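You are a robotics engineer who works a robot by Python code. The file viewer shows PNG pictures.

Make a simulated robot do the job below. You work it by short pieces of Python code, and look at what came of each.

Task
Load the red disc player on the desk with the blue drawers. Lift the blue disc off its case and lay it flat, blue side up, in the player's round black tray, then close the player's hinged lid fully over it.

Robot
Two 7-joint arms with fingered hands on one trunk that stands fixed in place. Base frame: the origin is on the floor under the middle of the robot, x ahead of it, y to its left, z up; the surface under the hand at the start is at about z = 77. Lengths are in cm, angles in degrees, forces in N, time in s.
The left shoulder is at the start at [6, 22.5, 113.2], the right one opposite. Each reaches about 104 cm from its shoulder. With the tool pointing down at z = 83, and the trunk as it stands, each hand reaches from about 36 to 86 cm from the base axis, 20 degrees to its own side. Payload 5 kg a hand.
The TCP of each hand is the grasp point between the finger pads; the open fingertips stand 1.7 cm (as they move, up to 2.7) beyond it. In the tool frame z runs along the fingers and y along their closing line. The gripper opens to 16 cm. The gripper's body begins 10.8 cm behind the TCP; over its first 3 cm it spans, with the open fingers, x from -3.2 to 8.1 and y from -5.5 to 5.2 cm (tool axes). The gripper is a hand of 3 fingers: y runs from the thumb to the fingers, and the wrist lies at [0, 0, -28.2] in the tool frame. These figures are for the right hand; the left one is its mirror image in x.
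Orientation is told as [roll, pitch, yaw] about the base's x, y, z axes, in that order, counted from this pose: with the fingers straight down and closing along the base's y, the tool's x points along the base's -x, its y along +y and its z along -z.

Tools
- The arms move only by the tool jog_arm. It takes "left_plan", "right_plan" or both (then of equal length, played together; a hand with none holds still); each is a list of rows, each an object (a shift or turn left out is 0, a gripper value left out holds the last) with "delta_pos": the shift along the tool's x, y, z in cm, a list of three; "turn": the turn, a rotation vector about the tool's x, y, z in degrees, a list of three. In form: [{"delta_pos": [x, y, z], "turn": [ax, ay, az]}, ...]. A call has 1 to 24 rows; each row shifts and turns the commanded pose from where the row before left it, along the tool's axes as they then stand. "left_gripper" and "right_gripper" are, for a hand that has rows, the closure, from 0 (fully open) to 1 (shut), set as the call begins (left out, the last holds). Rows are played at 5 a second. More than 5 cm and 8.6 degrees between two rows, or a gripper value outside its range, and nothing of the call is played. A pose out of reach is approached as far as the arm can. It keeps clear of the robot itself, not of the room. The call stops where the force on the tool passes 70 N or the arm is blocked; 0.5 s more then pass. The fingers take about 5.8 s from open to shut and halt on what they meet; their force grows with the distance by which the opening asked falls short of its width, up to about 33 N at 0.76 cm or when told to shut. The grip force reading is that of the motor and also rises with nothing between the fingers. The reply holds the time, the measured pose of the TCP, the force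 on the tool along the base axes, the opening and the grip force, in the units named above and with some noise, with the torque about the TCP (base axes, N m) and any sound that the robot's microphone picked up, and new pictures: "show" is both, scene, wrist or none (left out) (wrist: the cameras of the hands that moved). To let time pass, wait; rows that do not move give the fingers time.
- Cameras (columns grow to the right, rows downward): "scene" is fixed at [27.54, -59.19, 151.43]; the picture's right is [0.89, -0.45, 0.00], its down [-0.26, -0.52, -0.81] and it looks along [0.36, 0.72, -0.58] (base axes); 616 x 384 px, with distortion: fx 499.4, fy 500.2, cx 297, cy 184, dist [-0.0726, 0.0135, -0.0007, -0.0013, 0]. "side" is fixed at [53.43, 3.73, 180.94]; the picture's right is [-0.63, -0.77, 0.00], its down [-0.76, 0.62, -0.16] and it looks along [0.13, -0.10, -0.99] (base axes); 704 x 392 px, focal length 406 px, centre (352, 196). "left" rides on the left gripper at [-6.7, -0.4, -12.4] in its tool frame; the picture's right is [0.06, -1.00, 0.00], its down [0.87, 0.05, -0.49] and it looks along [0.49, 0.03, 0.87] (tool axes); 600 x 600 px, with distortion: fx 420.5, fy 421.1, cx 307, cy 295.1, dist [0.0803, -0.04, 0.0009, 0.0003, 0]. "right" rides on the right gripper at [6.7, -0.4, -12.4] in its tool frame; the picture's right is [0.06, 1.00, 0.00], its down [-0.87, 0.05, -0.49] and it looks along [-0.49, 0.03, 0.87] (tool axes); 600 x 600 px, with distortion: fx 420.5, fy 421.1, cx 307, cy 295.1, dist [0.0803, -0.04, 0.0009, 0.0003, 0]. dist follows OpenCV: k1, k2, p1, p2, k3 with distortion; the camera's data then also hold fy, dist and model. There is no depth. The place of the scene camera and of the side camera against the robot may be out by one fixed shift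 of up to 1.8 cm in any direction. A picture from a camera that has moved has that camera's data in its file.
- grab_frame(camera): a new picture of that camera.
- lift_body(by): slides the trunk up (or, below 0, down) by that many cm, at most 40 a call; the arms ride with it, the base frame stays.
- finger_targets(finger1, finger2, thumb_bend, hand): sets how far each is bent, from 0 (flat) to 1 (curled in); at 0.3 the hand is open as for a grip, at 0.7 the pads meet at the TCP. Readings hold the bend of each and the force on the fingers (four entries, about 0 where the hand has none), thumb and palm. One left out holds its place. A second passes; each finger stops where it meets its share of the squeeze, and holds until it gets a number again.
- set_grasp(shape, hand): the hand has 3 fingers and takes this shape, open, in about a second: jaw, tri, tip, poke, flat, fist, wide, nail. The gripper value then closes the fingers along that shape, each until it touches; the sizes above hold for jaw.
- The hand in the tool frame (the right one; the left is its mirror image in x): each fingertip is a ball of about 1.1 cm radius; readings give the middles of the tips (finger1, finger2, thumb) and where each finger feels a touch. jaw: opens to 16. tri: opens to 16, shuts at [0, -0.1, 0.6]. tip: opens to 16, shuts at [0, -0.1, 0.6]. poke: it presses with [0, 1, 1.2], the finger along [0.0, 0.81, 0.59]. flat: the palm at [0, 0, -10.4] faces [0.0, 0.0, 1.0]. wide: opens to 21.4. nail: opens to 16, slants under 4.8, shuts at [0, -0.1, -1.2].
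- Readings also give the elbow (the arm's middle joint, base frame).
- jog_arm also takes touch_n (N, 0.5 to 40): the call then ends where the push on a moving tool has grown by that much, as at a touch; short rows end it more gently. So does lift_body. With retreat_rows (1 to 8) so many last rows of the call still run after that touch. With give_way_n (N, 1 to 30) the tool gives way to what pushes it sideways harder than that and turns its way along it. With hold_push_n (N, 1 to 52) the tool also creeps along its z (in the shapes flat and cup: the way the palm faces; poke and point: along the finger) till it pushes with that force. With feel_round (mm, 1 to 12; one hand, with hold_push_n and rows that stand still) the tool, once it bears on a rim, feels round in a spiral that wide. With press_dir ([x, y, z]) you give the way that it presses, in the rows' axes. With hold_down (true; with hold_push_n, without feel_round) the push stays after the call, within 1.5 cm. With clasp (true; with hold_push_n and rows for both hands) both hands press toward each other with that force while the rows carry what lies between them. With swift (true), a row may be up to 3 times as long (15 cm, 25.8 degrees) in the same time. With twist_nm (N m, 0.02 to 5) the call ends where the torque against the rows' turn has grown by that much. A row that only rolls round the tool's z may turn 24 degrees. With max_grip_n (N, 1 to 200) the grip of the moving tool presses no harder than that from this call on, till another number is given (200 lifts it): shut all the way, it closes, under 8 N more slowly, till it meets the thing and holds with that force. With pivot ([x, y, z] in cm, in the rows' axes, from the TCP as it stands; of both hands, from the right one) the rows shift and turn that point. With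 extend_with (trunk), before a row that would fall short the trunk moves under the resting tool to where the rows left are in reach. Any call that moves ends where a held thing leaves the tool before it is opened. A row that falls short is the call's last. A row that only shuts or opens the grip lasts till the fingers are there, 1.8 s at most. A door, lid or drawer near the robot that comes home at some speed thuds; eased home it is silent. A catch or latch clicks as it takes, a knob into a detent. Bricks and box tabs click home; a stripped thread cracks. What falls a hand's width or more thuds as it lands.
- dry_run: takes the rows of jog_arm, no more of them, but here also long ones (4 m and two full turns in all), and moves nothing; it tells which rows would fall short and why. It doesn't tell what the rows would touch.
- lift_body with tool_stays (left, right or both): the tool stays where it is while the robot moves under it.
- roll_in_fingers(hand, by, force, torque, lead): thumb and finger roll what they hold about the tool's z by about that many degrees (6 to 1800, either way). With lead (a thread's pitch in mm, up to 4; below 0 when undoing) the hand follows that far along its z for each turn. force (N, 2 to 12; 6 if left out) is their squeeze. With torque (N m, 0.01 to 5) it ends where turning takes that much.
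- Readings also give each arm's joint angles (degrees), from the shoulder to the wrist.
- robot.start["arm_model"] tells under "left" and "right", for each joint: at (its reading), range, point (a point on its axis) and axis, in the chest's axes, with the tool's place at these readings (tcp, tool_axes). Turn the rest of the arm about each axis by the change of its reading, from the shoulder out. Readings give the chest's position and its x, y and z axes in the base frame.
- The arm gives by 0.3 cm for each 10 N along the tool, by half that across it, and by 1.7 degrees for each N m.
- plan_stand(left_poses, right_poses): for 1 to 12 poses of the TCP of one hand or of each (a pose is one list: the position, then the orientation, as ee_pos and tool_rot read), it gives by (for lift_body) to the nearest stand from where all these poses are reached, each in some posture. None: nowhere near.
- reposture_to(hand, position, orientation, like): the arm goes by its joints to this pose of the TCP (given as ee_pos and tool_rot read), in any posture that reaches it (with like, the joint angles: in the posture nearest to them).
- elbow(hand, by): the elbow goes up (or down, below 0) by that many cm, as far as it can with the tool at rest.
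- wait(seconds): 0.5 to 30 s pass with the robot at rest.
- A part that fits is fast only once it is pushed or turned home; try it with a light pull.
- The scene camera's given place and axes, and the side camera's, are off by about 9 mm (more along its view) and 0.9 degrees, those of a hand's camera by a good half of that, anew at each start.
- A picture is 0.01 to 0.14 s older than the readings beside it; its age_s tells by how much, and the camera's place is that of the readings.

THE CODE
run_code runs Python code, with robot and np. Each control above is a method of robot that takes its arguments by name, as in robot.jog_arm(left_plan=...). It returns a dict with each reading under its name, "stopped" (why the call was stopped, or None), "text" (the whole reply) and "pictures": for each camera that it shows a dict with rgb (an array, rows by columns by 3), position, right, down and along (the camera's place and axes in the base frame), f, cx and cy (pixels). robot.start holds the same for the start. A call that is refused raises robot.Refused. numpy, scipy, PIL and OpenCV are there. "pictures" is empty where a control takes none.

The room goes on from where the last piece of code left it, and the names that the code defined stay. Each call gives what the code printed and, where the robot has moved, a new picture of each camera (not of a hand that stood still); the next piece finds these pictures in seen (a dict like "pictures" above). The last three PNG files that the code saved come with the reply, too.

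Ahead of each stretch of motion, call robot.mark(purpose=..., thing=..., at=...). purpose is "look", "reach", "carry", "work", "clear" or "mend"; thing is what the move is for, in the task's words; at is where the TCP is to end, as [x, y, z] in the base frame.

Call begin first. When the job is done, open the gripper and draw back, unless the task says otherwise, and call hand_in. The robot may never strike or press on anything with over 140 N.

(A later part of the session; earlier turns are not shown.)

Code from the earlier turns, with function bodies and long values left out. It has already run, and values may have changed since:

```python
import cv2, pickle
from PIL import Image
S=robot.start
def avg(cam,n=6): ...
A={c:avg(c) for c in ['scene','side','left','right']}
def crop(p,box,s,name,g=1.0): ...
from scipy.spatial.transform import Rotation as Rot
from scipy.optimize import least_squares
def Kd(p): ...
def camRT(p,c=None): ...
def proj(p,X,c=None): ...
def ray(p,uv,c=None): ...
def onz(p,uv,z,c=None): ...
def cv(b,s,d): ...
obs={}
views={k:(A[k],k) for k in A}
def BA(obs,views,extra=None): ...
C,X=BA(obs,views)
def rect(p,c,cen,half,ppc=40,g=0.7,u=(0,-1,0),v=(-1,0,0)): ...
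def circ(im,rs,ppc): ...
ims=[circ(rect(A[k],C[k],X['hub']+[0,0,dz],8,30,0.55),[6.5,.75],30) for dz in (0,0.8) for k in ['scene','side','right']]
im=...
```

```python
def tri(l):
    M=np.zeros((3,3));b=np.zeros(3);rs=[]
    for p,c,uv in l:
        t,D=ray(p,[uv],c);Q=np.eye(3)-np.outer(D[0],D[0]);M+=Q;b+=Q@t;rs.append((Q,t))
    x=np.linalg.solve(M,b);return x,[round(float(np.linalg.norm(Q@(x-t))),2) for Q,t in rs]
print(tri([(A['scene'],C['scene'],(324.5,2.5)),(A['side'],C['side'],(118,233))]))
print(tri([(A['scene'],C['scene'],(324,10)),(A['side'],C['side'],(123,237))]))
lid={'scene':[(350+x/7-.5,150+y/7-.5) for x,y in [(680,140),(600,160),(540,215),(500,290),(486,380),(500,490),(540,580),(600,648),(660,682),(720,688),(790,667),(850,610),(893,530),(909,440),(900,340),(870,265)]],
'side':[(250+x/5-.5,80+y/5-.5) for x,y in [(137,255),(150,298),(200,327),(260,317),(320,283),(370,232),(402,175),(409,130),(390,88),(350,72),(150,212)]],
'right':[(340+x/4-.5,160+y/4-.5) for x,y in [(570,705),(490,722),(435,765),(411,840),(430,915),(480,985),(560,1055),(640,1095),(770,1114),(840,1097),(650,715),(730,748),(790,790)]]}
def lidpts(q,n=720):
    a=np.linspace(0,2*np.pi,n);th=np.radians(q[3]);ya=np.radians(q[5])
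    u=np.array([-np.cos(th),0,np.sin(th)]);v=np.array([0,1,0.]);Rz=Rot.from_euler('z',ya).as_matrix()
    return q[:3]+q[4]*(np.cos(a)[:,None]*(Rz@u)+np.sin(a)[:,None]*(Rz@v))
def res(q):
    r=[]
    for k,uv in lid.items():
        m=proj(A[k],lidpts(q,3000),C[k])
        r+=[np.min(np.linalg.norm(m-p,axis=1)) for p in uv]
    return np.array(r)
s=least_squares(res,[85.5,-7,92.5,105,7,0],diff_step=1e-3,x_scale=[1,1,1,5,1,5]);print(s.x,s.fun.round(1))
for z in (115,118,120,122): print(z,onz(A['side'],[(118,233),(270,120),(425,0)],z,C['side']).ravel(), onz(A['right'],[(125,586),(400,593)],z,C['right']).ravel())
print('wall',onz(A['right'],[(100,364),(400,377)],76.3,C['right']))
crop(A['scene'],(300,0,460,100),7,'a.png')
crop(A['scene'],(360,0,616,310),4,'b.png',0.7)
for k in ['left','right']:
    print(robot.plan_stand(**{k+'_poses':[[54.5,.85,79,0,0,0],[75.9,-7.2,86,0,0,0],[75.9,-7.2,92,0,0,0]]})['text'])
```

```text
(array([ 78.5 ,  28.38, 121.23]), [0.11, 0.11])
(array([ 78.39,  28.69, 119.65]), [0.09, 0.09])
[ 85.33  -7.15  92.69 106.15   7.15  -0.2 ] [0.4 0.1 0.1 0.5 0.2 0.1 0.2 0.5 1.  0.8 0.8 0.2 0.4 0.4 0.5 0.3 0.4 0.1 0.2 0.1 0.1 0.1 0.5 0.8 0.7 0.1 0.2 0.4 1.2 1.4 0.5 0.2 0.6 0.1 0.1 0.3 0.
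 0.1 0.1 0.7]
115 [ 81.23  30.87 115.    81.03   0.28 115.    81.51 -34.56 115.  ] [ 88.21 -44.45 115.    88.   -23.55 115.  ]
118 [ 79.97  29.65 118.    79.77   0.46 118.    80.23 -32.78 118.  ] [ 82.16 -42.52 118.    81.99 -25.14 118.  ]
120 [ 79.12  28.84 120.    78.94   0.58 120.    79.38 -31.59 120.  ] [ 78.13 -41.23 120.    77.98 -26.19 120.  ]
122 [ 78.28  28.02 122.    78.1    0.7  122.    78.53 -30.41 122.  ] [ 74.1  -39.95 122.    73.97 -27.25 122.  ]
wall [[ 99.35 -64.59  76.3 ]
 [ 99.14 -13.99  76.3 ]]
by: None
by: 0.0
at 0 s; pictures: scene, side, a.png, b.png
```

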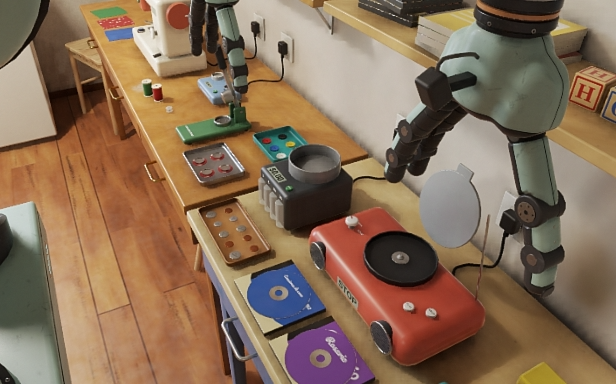

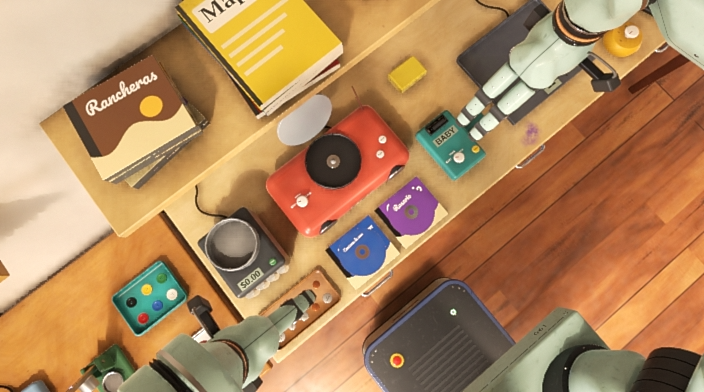

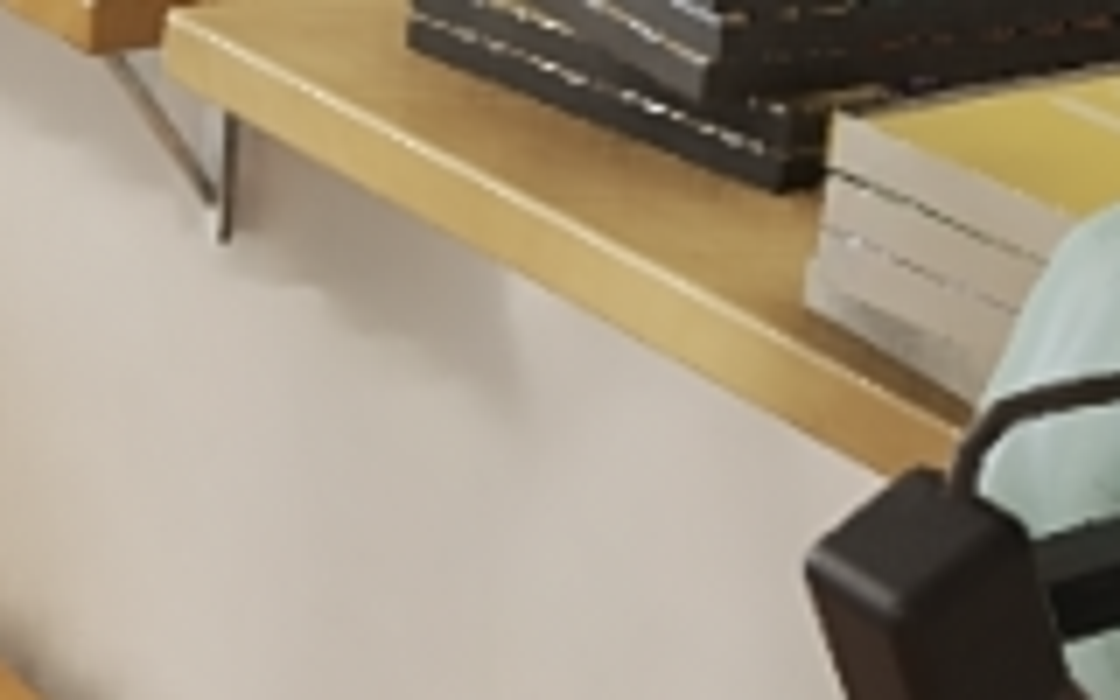

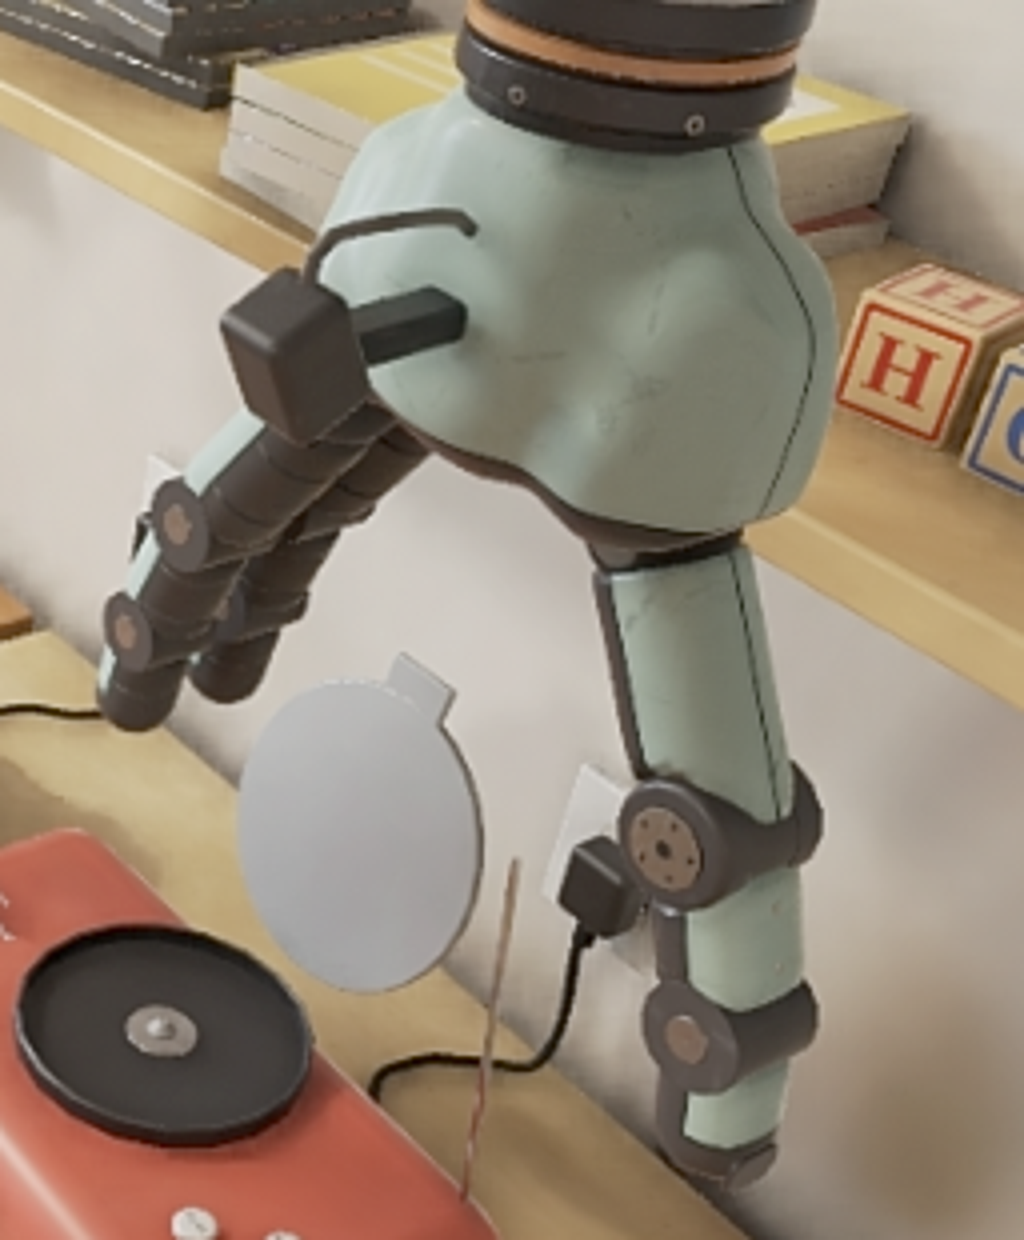

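```python
def grid(im,cen,half,ppc,step=2):
    im=im.copy();n=im.shape[0]
    for x in range(int(cen[0]-half),int(cen[0]+half)+1):
        if x%step: continue
        r=int(n/2-(x-cen[0])*ppc);cv2.putText(im,str(x),(0,r+4),0,.4,(255,255,255),1)
        for y in range(int(cen[1]-half),int(cen[1]+half)+1):
            if y%step: continue
            c=int(n/2-(y-cen[1])*ppc);cv2.circle(im,(c,r),1,(0,255,0),-1);cv2.putText(im,str(y),(c-6,10),0,.4,(255,255,255),1)
    return im
cen=[55,5,77.3]
ims=[grid(rect(A[k],C[k],cen,13,24),cen,13,24) for k in ['scene','side','left','right']]
Image.fromarray(np.vstack([np.hstack(ims[:2]),np.hstack(ims[2:])])).save('a.png')
R0=np.diag([-1.,1,-1])
def Rm(rpy): return Rot.from_euler('xyz',rpy,degrees=True).as_matrix()@R0
def rpy(R): return Rot.from_matrix(R@R0.T).as_euler('xyz',degrees=True)
def rows_from(poses,p,R):
    rows=[]
    for q,Q in poses:
        rows.append({'delta_pos':[float(v) for v in R.T@(np.array(q)-p)],'turn':[float(v) for v in Rot.from_matrix(R.T@Q).as_rotvec(degrees=True)]});p=np.array(q,float);R=Q
    return rows
p0=np.array(S['right_ee_pos']);
for yaw in (110,125,135):
    poses=[(p0+(np.array([54.5,.85,84])-p0)*t,Rm([0,0,yaw*t])) for t in np.linspace(0,1,19)[1:]]+[([54.5,.85,79.3],Rm([0,0,yaw])),([51.5,5,79.3],Rm([0,0,yaw]))]
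    r=robot.dry_run(right_plan=rows_from(poses,p0,Rm([0,0,0])));print(yaw,r['text'])
print(r.keys())
```

```text
110 every row is in reach
right fingertips at the last pose, as now bent (base frame): [[43.5, 0.5, 78.6], [42.5, 3.3, 78.6], [60.1, 8.1, 78.8]]
125 every row is in reach
right fingertips at the last pose, as now bent (base frame): [[44.9, -1.4, 78.6], [43.2, 1.1, 78.6], [59.0, 10.2, 78.8]]
135 every row is in reach
right fingertips at the last pose, as now bent (base frame): [[46.1, -2.4, 78.6], [44.0, -0.3, 78.6], [57.9, 11.5, 78.8]]
dict_keys(['stopped', 'text', 'every row is in reach', 'right fingertips at the last pose, as now bent (base frame)', 'pictures'])
at 0 s; pictures: scene, side, a.png
```

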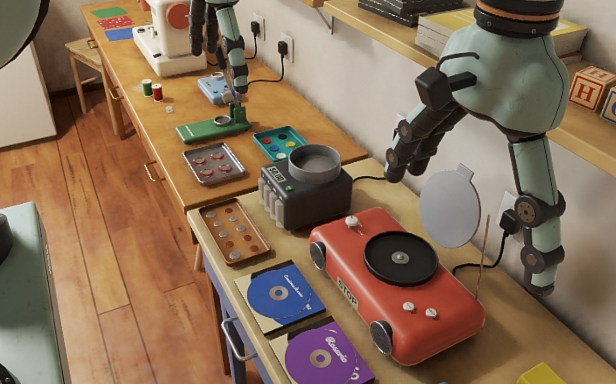

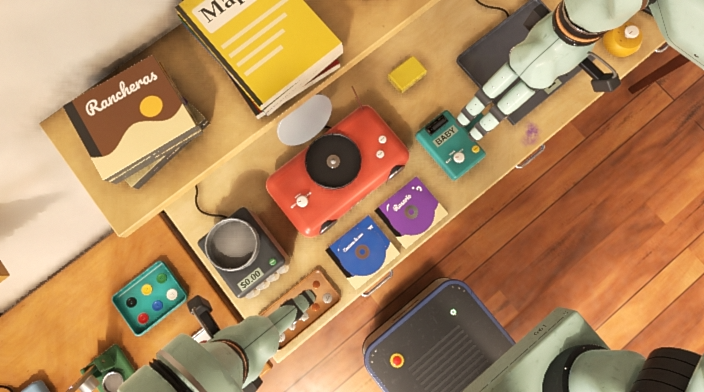

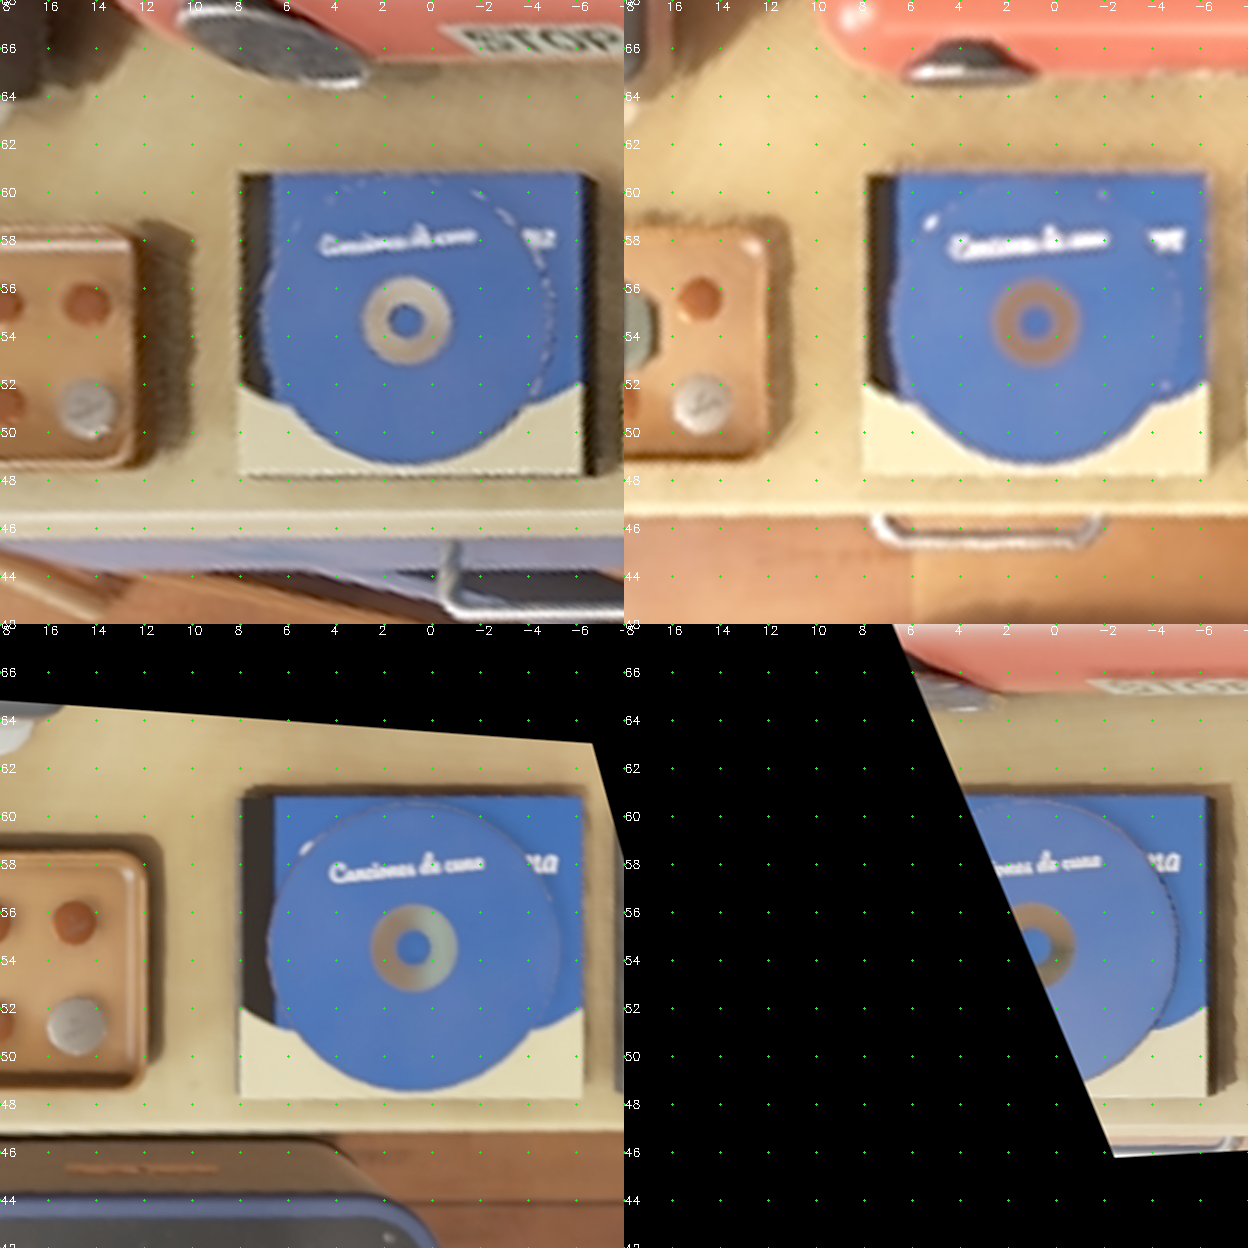

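```python
AM=S['arm_model']
def fk(h,q,chest=(0,0,113.25)):
    m=AM[h];T=np.eye(4);pts=[];axs=[]
    for i in range(7):
        p=np.array(m['point'][i]);a=np.array(m['axis'][i]);a/=np.linalg.norm(a)
        pts.append(T[:3,:3]@p+T[:3,3]+chest);axs.append(T[:3,:3]@a)
        R=Rot.from_rotvec(a*np.radians(q[i]-m['at'][i])).as_matrix();E=np.eye(4);E[:3,:3]=R;E[:3,3]=p-R@p;T=T@E
    return T[:3,:3]@m['tcp']+T[:3,3]+chest,T[:3,:3]@np.array(m['tool_axes']).T,np.array(pts),np.array(axs)
def ik(h,p,R,q0,chest=(0,0,113.25)):
    rg=np.array(AM[h]['range'])
    def f(q):
        a,B,_,_=fk(h,q,chest);return np.r_[(a-p)*10,Rot.from_matrix(R.T@B).as_rotvec(degrees=True)*5,(q-q0)*0.05]
    s=least_squares(f,np.clip(q0,rg[:,0]+2.1,rg[:,1]-2.1),bounds=(rg[:,0]+2,rg[:,1]-2));return s.x,np.abs(s.fun[:6]).max()
for yaw in (-25,130):
    q=np.array(AM['right']['at'])
    poses=[(p0+(np.array([54.5,.85,84])-p0)*t,Rm([0,0,yaw*t])) for t in np.linspace(0,1,7)[1:]]+[([54.5,.85,79.3],Rm([0,0,yaw])),([51.2,4.8,79],Rm([0,0,yaw])),([52,4.8,90],Rm([0,0,yaw*.8])),([62,0,92],Rm([0,0,yaw*.4])),([75.9,-7.2,87],Rm([0,-12,0]))]
    for p,R in poses:
        q,e=ik('right',np.array(p),R,q);_,_,pts,axs=fk('right',q);print(yaw,np.array(p),q.round(0),round(e,2),'elbow',pts[3].round(0),'wrist',pts[5].round(1),axs[5])
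```

```text
-25 [ 58.25 -26.85 114.15] [ -4.  21.   3.  88. -48.  90. -99.] 0.03 elbow [ 24. -34. 148.] wrist [ 58.3 -26.9 142.3] [ 0.2   0.84 -0.5 ]
-25 [ 57.5  -21.31 108.12] [ -7.  24.   4.  96. -46.  78. -83.] 0.02 elbow [ 25. -32. 147.] wrist [ 57.5 -21.3 136.3] [ 0.01  0.87 -0.5 ]
-25 [ 56.75 -15.77 102.09] [-10.  29.   4. 101. -44.  68. -67.] 0.02 elbow [ 28. -30. 146.] wrist [ 56.8 -15.8 130.3] [-0.16  0.85 -0.5 ]
-25 [ 56.   -10.23  96.06] [-15.  35.   3. 104. -43.  59. -52.] 0.02 elbow [ 32. -26. 144.] wrist [ 56.  -10.2 124.2] [-0.32  0.81 -0.5 ]
-25 [55.25 -4.69 90.03] [-19.  44.   1. 104. -43.  50. -38.] 0.02 elbow [ 35. -22. 142.] wrist [ 55.3  -4.7 118.2] [-0.44  0.74 -0.5 ]
-25 [54.5   0.85 84.  ] [-24.  53.  -1. 102. -41.  44. -27.] 0.01 elbow [ 37. -16. 138.] wrist [ 54.5   0.8 112.2] [-0.54  0.68 -0.5 ]
-25 [54.5   0.85 79.3 ] [-24.  58.  -2. 101. -42.  39. -24.] 0.01 elbow [ 39. -15. 135.] wrist [ 54.5   0.8 107.5] [-0.57  0.65 -0.5 ]
-25 [51.2  4.8 79. ] [-29.  59.  -2. 103. -41.  36. -18.] 0.01 elbow [ 38. -12. 136.] wrist [ 51.2   4.8 107.2] [-0.64  0.59 -0.5 ]
-25 [52.   4.8 90. ] [-29.  48.   2. 102. -41.  51. -31.] 0.02 elbow [ 34. -16. 141.] wrist [ 52.    4.8 118.2] [-0.55  0.67 -0.5 ]
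-25 [62  0 92] [-20.  51.   4.  86. -44.  63. -56.] 0.04 elbow [ 38. -19. 138.] wrist [ 62.   -0.  120.2] [-0.35  0.79 -0.5 ]
-25 [75.9 -7.2 87. ] [-12.  60.   3.  72. -49.  53. -69.] 0.02 elbow [ 42. -21. 131.] wrist [ 70.   -7.2 114.6] [-0.19  0.81 -0.55]
130 [ 58.25 -26.85 114.15] [  -1.   21.    7.   88.  -50.   90. -124.] 0.02 elbow [ 24. -34. 148.] wrist [ 58.3 -26.9 142.3] [ 0.19  0.85 -0.5 ]
130 [ 57.5  -21.31 108.12] [  -2.   24.   11.   96.  -49.   80. -132.] 0.01 elbow [ 26. -33. 147.] wrist [ 57.5 -21.3 136.3] [-0.02  0.87 -0.5 ]
130 [ 56.75 -15.77 102.09] [  -2.   29.   15.  101.  -51.   70. -141.] 0.01 elbow [ 29. -32. 145.] wrist [ 56.8 -15.8 130.3] [-0.22  0.84 -0.5 ]
130 [ 56.   -10.23  96.06] [  -4.   37.   18.  104.  -55.   63. -149.] 0.0 elbow [ 33. -30. 142.] wrist [ 56.  -10.2 124.2] [-0.4   0.77 -0.5 ]
130 [55.25 -4.69 90.03] [  -6.   45.   20.  104.  -60.   58. -158.] 0.0 elbow [ 37. -27. 139.] wrist [ 55.3  -4.7 118.2] [-0.56  0.66 -0.5 ]
130 [54.5   0.85 84.  ] [  -9.   55.   20.  102.  -66.   55. -169.] 0.01 elbow [ 40. -23. 135.] wrist [ 54.5   0.8 112.2] [-0.67  0.55 -0.5 ]
130 [54.5   0.85 79.3 ] [  -9.   60.   18.  101.  -68.   50. -165.] 0.01 elbow [ 42. -22. 132.] wrist [ 54.5   0.8 107.5] [-0.71  0.5  -0.5 ]
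130 [51.2  4.8 79. ] [ -14.   61.   18.  103.  -69.   49. -158.] 0.01 elbow [ 42. -19. 132.] wrist [ 51.2   4.8 107.2] [-0.77  0.4  -0.5 ]
130 [52.   4.8 90. ] [ -16.   50.   20.  102.  -60.   59. -144.] 0.01 elbow [ 37. -21. 138.] wrist [ 52.    4.8 118.2] [-0.66  0.56 -0.5 ]
130 [62  0 92] [ -15.   52.   11.   86.  -52.   66. -115.] 0.01 elbow [ 39. -21. 137.] wrist [ 62.   -0.  120.2] [-0.4   0.77 -0.5 ]
130 [75.9 -7.2 87. ] [-13.  60.  -1.  72. -45.  52. -71.] 0.04 elbow [ 42. -20. 132.] wrist [ 70.1  -7.2 114.6] [-0.17  0.82 -0.55]
at 0 s; pictures: none, as the robot has not moved
```

```python
from scipy.spatial.transform import Slerp
cur={'p':np.array(S['right_ee_pos'],float),'R':Rm([0,0,0])}
def show(r):
    print({k:r[k] for k in r if k.startswith('right_') or k in('stopped','time','chest position')})
    print([l for l in r['text'].split('\n') if not l.startswith(('left_','right_','chest','trunk','time'))])
def play(poses,**kw):
    r=robot.jog_arm(right_plan=rows_from(poses,cur['p'],cur['R']),**kw)
    if r['stopped'] or 'hold_push_n' in kw or 'give_way_n' in kw:
        cur['p']=np.array(r['right_ee_pos'],float);cur['R']=Rm(r['right_tool_rot'])
    else: cur['p']=np.array(poses[-1][0],float);cur['R']=poses[-1][1]
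    show(r);return r
def line(p,R,n,ease=True):
    R=cur['R'] if R is None else R
    t=np.linspace(0,1,n+1)[1:]
    if ease: t=0.5*t+0.5*(3*t*t-2*t**3)
    sl=Slerp([0,1],Rot.from_matrix([cur['R'],R]))
    return [(cur['p']+(np.array(p)-cur['p'])*s,sl(min(s,1)).as_matrix()) for s in t]
robot.mark(purpose='reach',thing='blue disc',at=[54.55,.85,84])
r=play(line([54.55,.85,84],Rm([0,0,130]),21),right_gripper=0.53)
```

```text
{'stopped': None, 'time': 4.8, 'right_ee_pos': [54.43, 0.82, 83.87], 'right_tool_rot': [0.1, -0.2, 129.9], 'right_force': [-0.3, 0.0, -0.4], 'right_torque': [0.0, -0.04, 0.03], 'right_finger_gap': 7.49, 'right_grip_force': 0.1, 'right_shape': 'jaw', 'right_bend': [0.51, 0.52, 0.51], 'right_finger forces': [0.0, 0.0, 0.0, 0.0, 0.1, 0.0], 'right_fingertips': [[1.46, 4.82, 0.62], [-1.53, 4.82, 0.63], [-0.06, -4.96, 0.5]], 'right_joint angles': [-9.4, 54.7, 19.7, 101.8, -65.3, 54.5, -169.3], 'right_elbow': [40.04, -22.87, 134.78], 'chest position': [-0.02, -0.04, 113.28]}
["right joints allow a turn about the tool's z of: [360.0, 0.0]"]
at 5 s; pictures: scene, right, side
```

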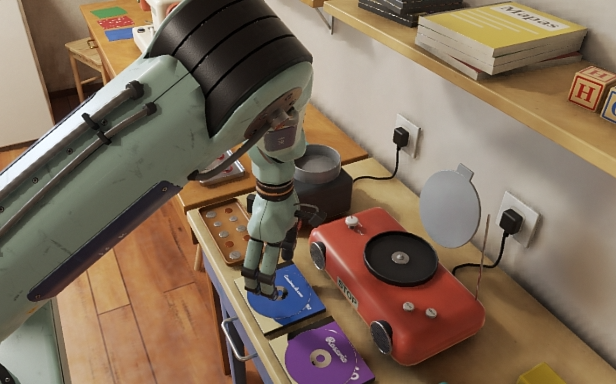

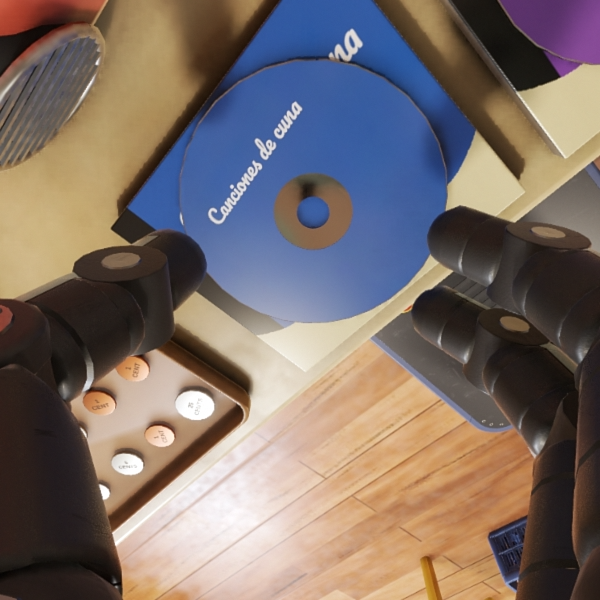

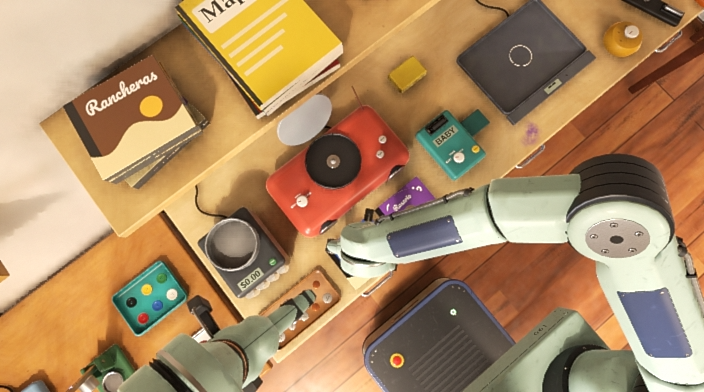

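```python
B={c:avg(c,4) for c in ['scene','side','right']}
print(B['right']['position'],B['right']['along'])
crop(B['right'],(100,0,600,400),3,'a.png',0.8)
crop(B['side'],(300,170,520,310),6,'b.png')
crop(B['scene'],(200,50,360,330),4,'c.png')
```

```text
[58.94 -4.09 96.45] [-0.34  0.36 -0.87]
at 5 s; pictures: a.png, b.png, c.png
```

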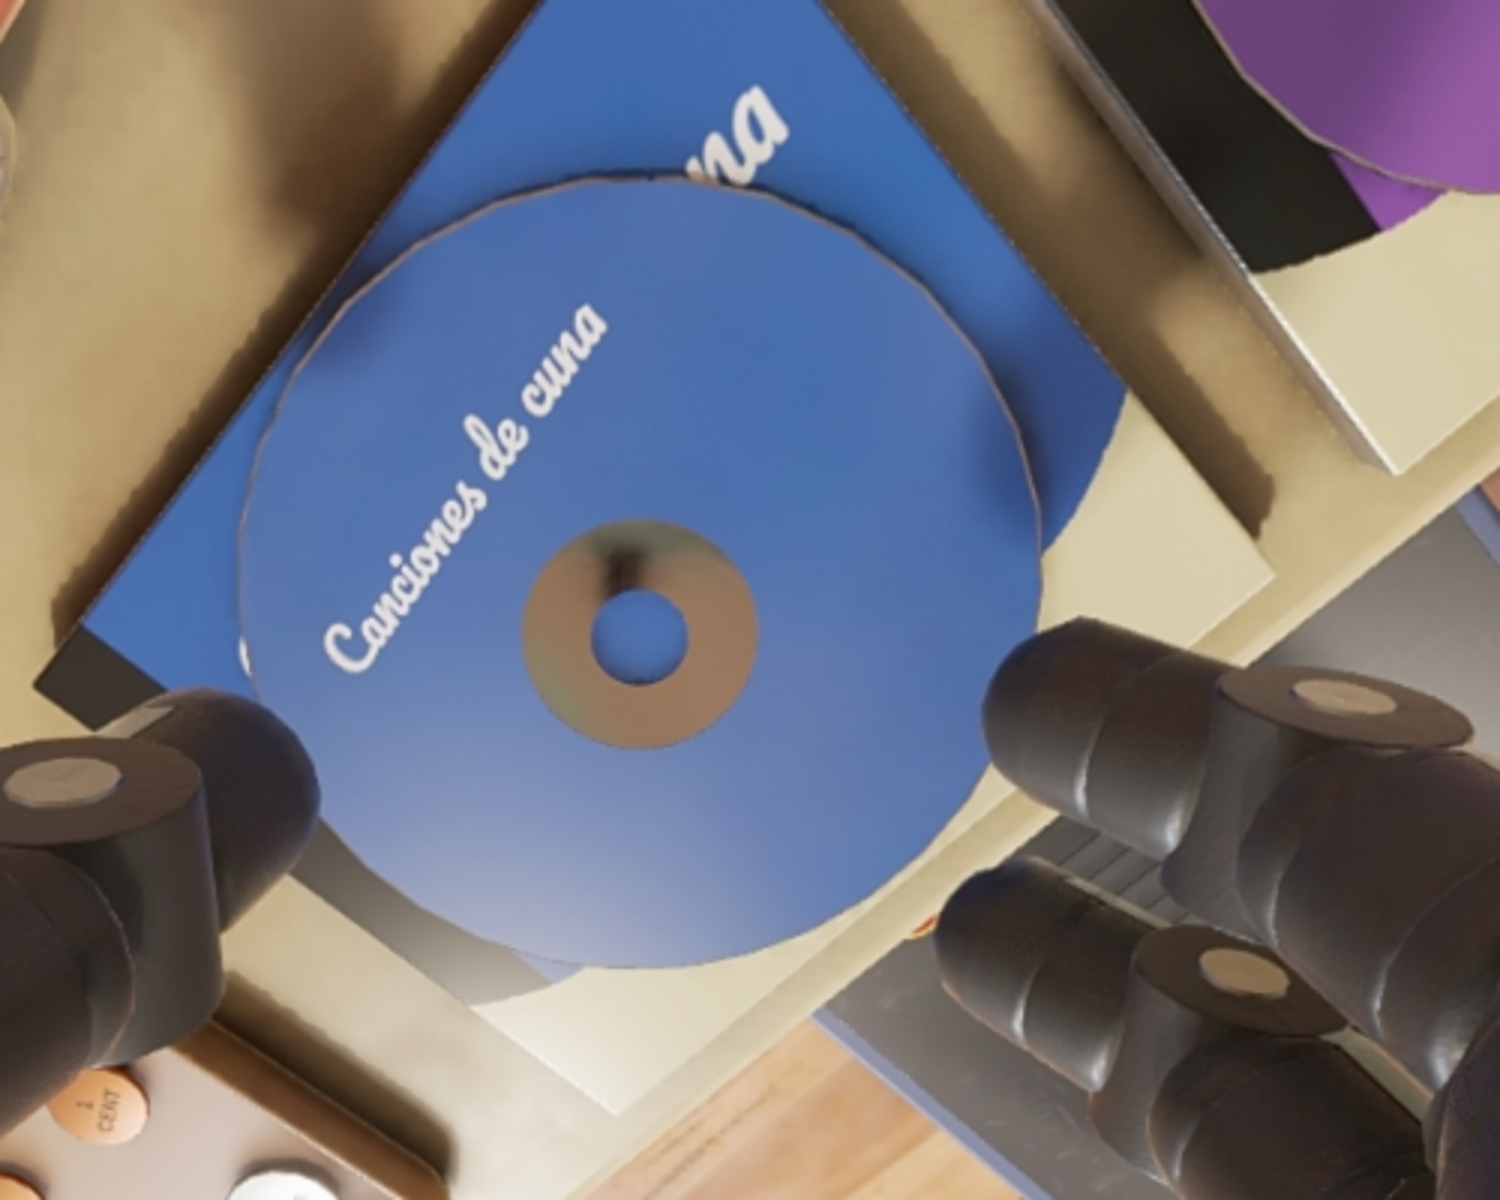

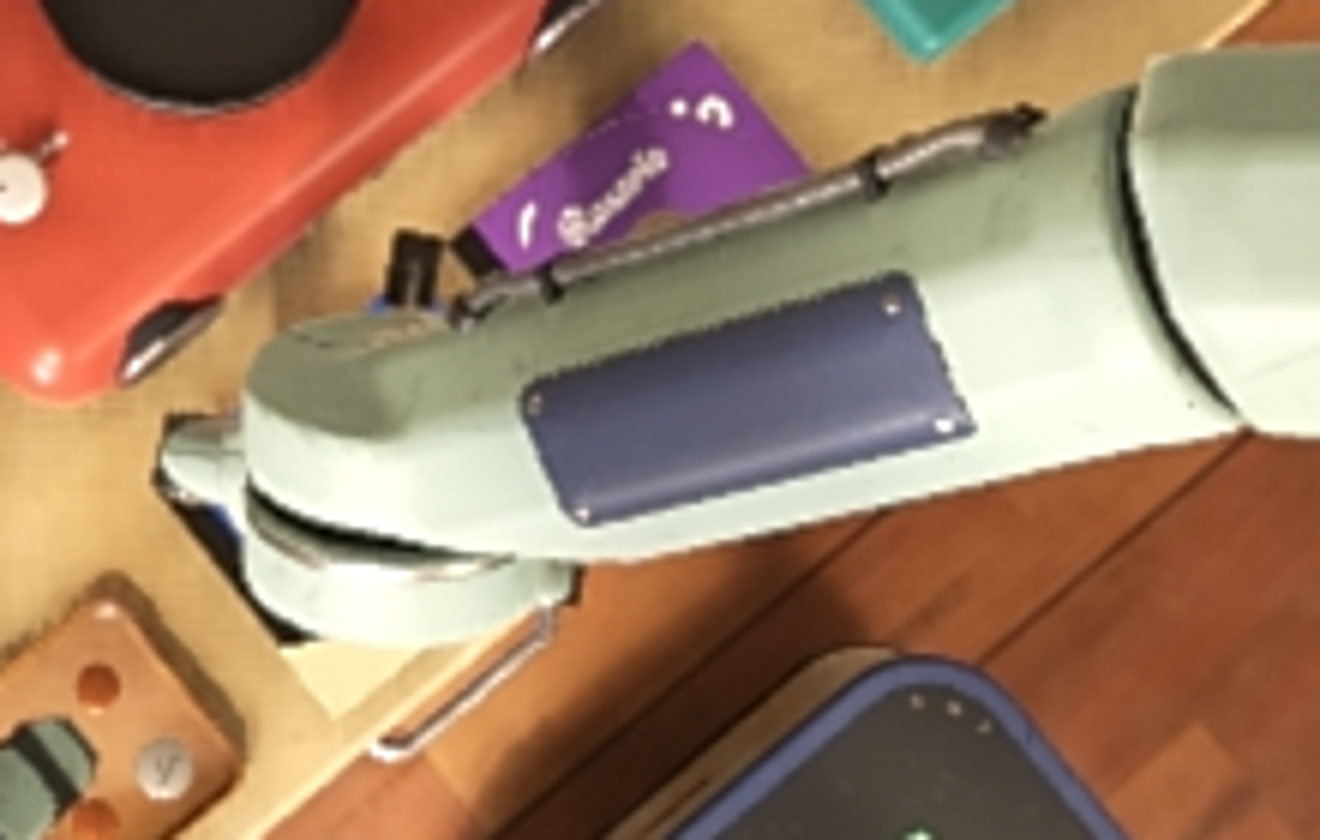

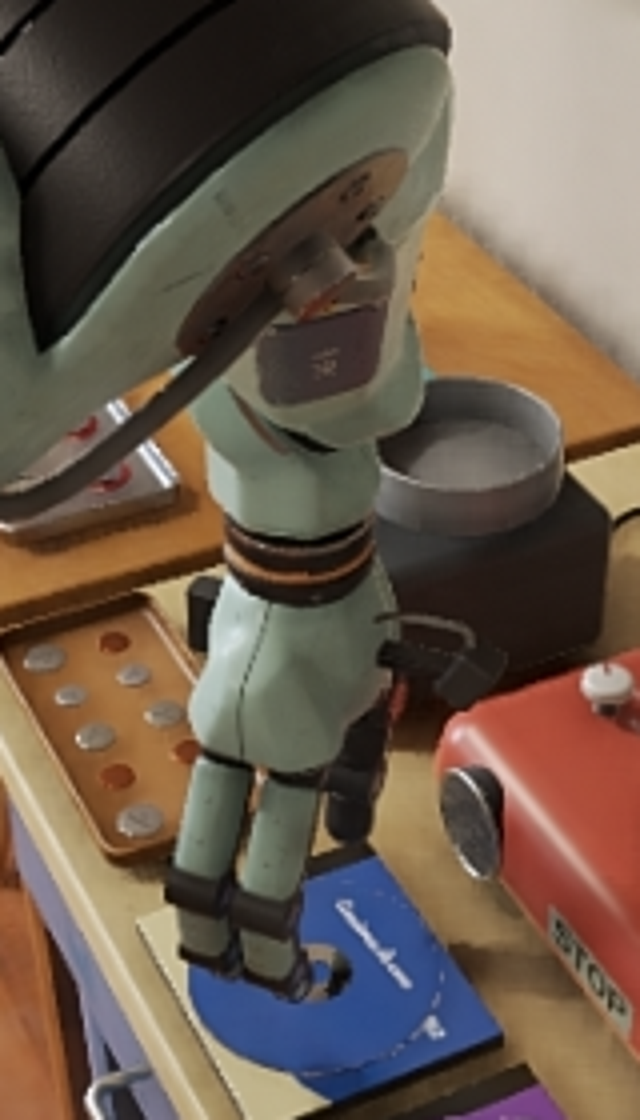

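```python
obs['r2']=cv((100,0),3,dict(bc=(640,637),bfl=(32,686),bnr=(1277,575),bnl=(619,1114),pnl=(1397,475)))
views['r2']=(B['right'],'right')
C,X=BA(obs,views)
cen=X['bc']
Image.fromarray(grid(circ(rect(B['right'],C['right'],cen,12,45),[6,.75],45),cen,12,45)).save('a.png')
print(onz(B['side'],[(300+x/6,170+y/6) for x,y in [(245,385),(290,325),(380,308),(245,570),(400,645),(570,590)]],114,C['side']))
```

```text
scene [-0.24  0.23  2.74 -0.39  0.63 -0.03]
side [-0.28  0.11  0.93  0.04 -0.25 -0.35]
left [ 0.33  0.09  0.06 -0.14  0.05  0.1 ]
right [-0.26  0.18 -0.01  0.02  0.04  0.01]
ab [ 81.42 -21.39  84.56] [0.22 0.16 0.44] [ 80.66 -21.76  85.85]
at [ 81.86 -18.47 101.04] [0.25 0.17 0.4 ] [ 81.11 -18.9  102.18]
bc [54.54  0.47 78.08] [0.11 0.13 0.35] [54.27  0.53 78.08]
bfl [60.7   7.52 77.9 ] [0.13 0.16 0.34] [60.44  7.56 78.06]
bfr [60.7  -6.5  77.91] [0.1  0.11 0.34] [60.46 -6.42 77.98]
bnl [48.35  7.5  77.91] [0.12 0.15 0.34] [47.99  7.66 77.74]
bnr [48.33 -6.55 77.9 ] [0.09 0.1  0.34] [48.03 -6.58 77.74]
grn [65.35 17.97 87.59] [0.19 0.23 0.4 ] [64.52 17.52 89.33]
hub [75.66 -7.44 84.96] [0.16 0.17 0.4 ] [74.89 -7.9  86.28]
knob [72.34  4.33 86.37] [0.18 0.19 0.4 ] [71.54  3.9  87.94]
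nxt [ 72.46 -20.19  84.93] [0.15 0.13 0.41] [ 71.76 -20.55  86.14]
pc [ 54.55 -15.45  78.14] [0.09 0.11 0.4 ] [ 54.01 -15.71  78.93]
pfl [60.71 -8.42 77.9 ] [0.11 0.11 0.34] [60.12 -8.79 78.93]
pfr [ 60.74 -22.45  77.9 ] [0.11 0.09 0.34] [ 60.19 -22.76  78.68]
play [ 69.89 -17.44  85.07] [0.14 0.13 0.41] [ 69.25 -17.79  86.26]
pnl [48.37 -8.41 77.91] [0.09 0.09 0.34] [48.1  -8.38 77.86]
pnr [ 48.39 -22.48  77.9 ] [0.1  0.08 0.34] [ 48.06 -22.63  79.58]
tl [ 88.03  -5.19 100.73] [1.27 1.01 1.14] [ 83.27  -8.91 105.22]
tr [ 88.19  -8.42 100.59] [1.01 0.72 0.93] [ 85.24 -10.44 103.5 ]
trb [87.05 -8.89 99.59] [0.88 0.64 0.87] [ 84.13 -10.93 102.61]
rms 0.4890432378491963 2.106184382308319
[[ 58.51   2.61 114.  ]
 [ 59.01   0.64 114.  ]
 [ 57.84  -1.55 114.  ]
 [ 54.66   5.69 114.  ]
 [ 50.53   3.71 114.  ]
 [ 48.8   -0.73 114.  ]]
at 5 s; pictures: a.png
```

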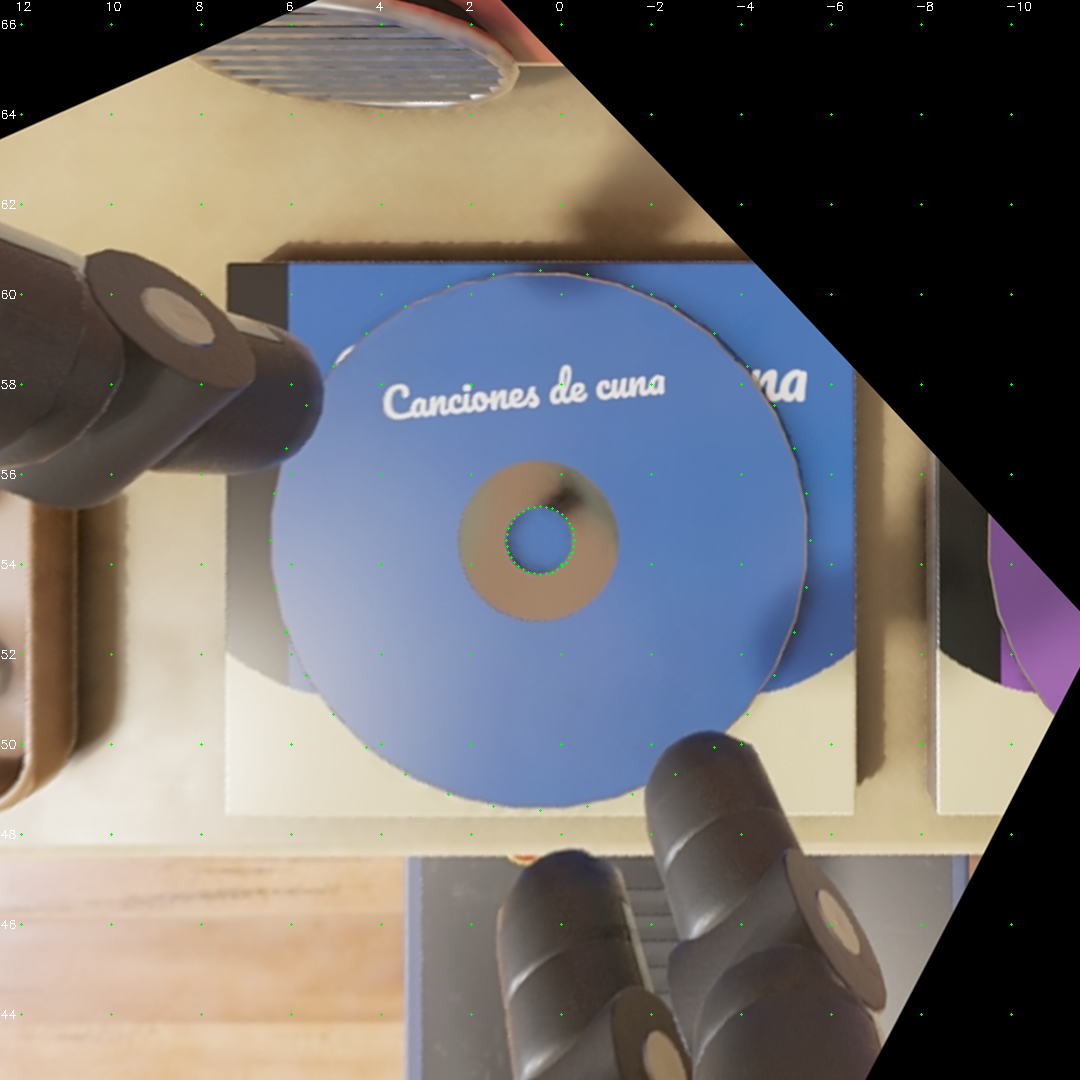

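```python
Rg=Rm([0,0,130])
robot.mark(purpose='reach',thing='blue disc',at=[54.55,.55,79.7])
zs=[83,82,81.2,80.7,80.45]+list(np.arange(80.3,79.1,-0.08))
poses=[([54.6,max(.55,.85-.1*(i+1)),z],Rg) for i,z in enumerate(zs)]
r=play(poses,touch_n=1.2)
```

```text
{'stopped': "stopped in row 11 (right hand): the force on the tool changed by as much as was asked; the commanded pose now lies on the row's line, as far along as the tool got", 'time': 8.1, 'right_ee_pos': [54.45, 0.58, 80.12], 'right_tool_rot': [0.0, -0.2, 129.9], 'right_force': [-0.5, 0.1, 0.7], 'right_torque': [-0.01, 0.02, 0.01], 'right_finger_gap': 7.49, 'right_grip_force': 0.1, 'right_shape': 'jaw', 'right_bend': [0.51, 0.52, 0.51], 'right_finger forces': [0.3, 0.2, 0.0, 0.1, 0.0, 0.1], 'right_fingertips': [[1.46, 4.82, 0.62], [-1.53, 4.82, 0.63], [-0.06, -4.96, 0.5]], 'right_touch': [[1.96, 4.93, 1.95], None, None], 'right_joint angles': [-9.1, 58.4, 17.7, 101.4, -67.3, 50.4, -166.3], 'right_elbow': [41.36, -22.13, 132.42], 'chest position': [-0.02, -0.04, 113.28]}
["right joints allow a turn about the tool's z of: [360.0, -10.0]", "stopped in row 11 (right hand): the force on the tool changed by as much as was asked; the commanded pose now lies on the row's line, as far along as the tool got"]
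at 8 s; pictures: scene, right, side
```

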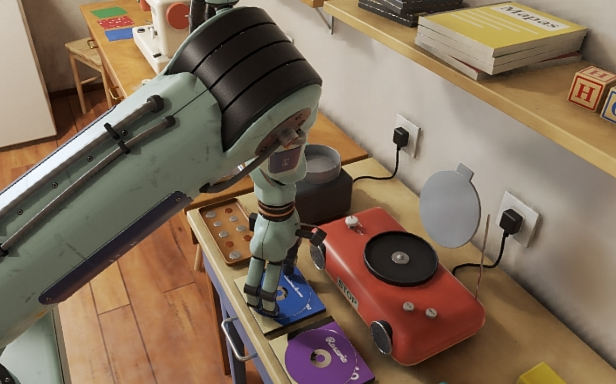

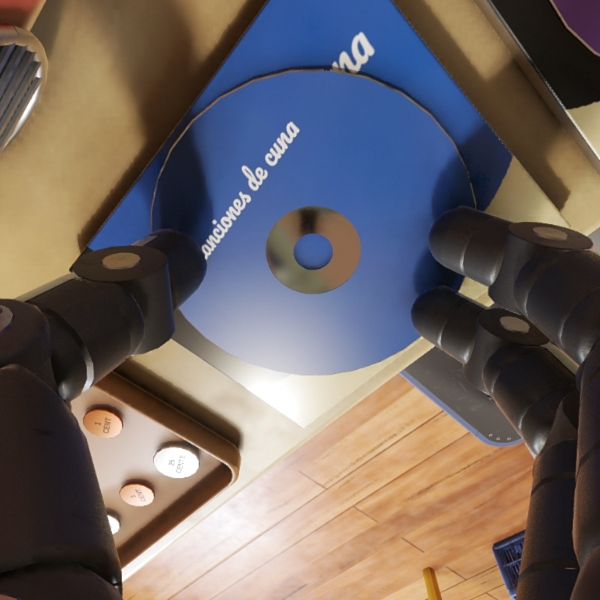

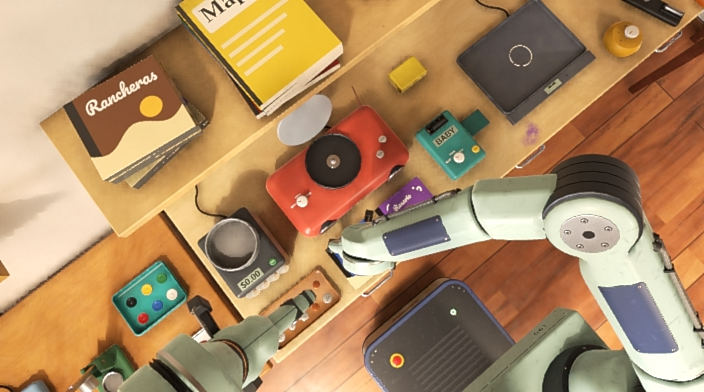

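```python
T0=avg('right',3)
robot.mark(purpose='work',thing='blue disc',at=[51.3,4.45,80.05])
a=cur['p'].copy();b=np.array([51.3,4.45,a[2]])
poses=[(a+(b-a)*t,cur['R']) for t in [0,0.02,0.07,0.14,0.21,0.28,0.35]]
r=play(poses,hold_push_n=2.0)
T1=avg('right',3)
cen=[53,2,78.1]
Image.fromarray(np.hstack([grid(rect(T,C['right'],cen,10,36),cen,10,36) for T in (T0,T1)])).save('a.png')
```

```text
{'stopped': None, 'time': 10.1, 'right_ee_pos': [53.45, 1.84, 80.12], 'right_tool_rot': [0.1, -0.1, 129.9], 'right_force': [-0.1, -0.5, 2.4], 'right_torque': [-0.1, 0.05, 0.01], 'right_finger_gap': 7.56, 'right_grip_force': 0.1, 'right_shape': 'jaw', 'right_bend': [0.51, 0.51, 0.51], 'right_finger forces': [2.3, 0.0, 0.0, 0.1, 0.0, 0.1], 'right_fingertips': [[1.47, 4.82, 0.7], [-1.53, 4.82, 0.63], [-0.06, -4.96, 0.5]], 'right_touch': [[1.59, 5.0, 1.91], None, None], 'right_joint angles': [-10.7, 58.7, 17.8, 102.2, -67.4, 50.2, -164.1], 'right_elbow': [41.61, -20.87, 132.44], 'chest position': [-0.03, -0.05, 113.28]}
["right joints allow a turn about the tool's z of: [360.0, -10.0]"]
at 10 s; pictures: scene, right, side, a.png
```

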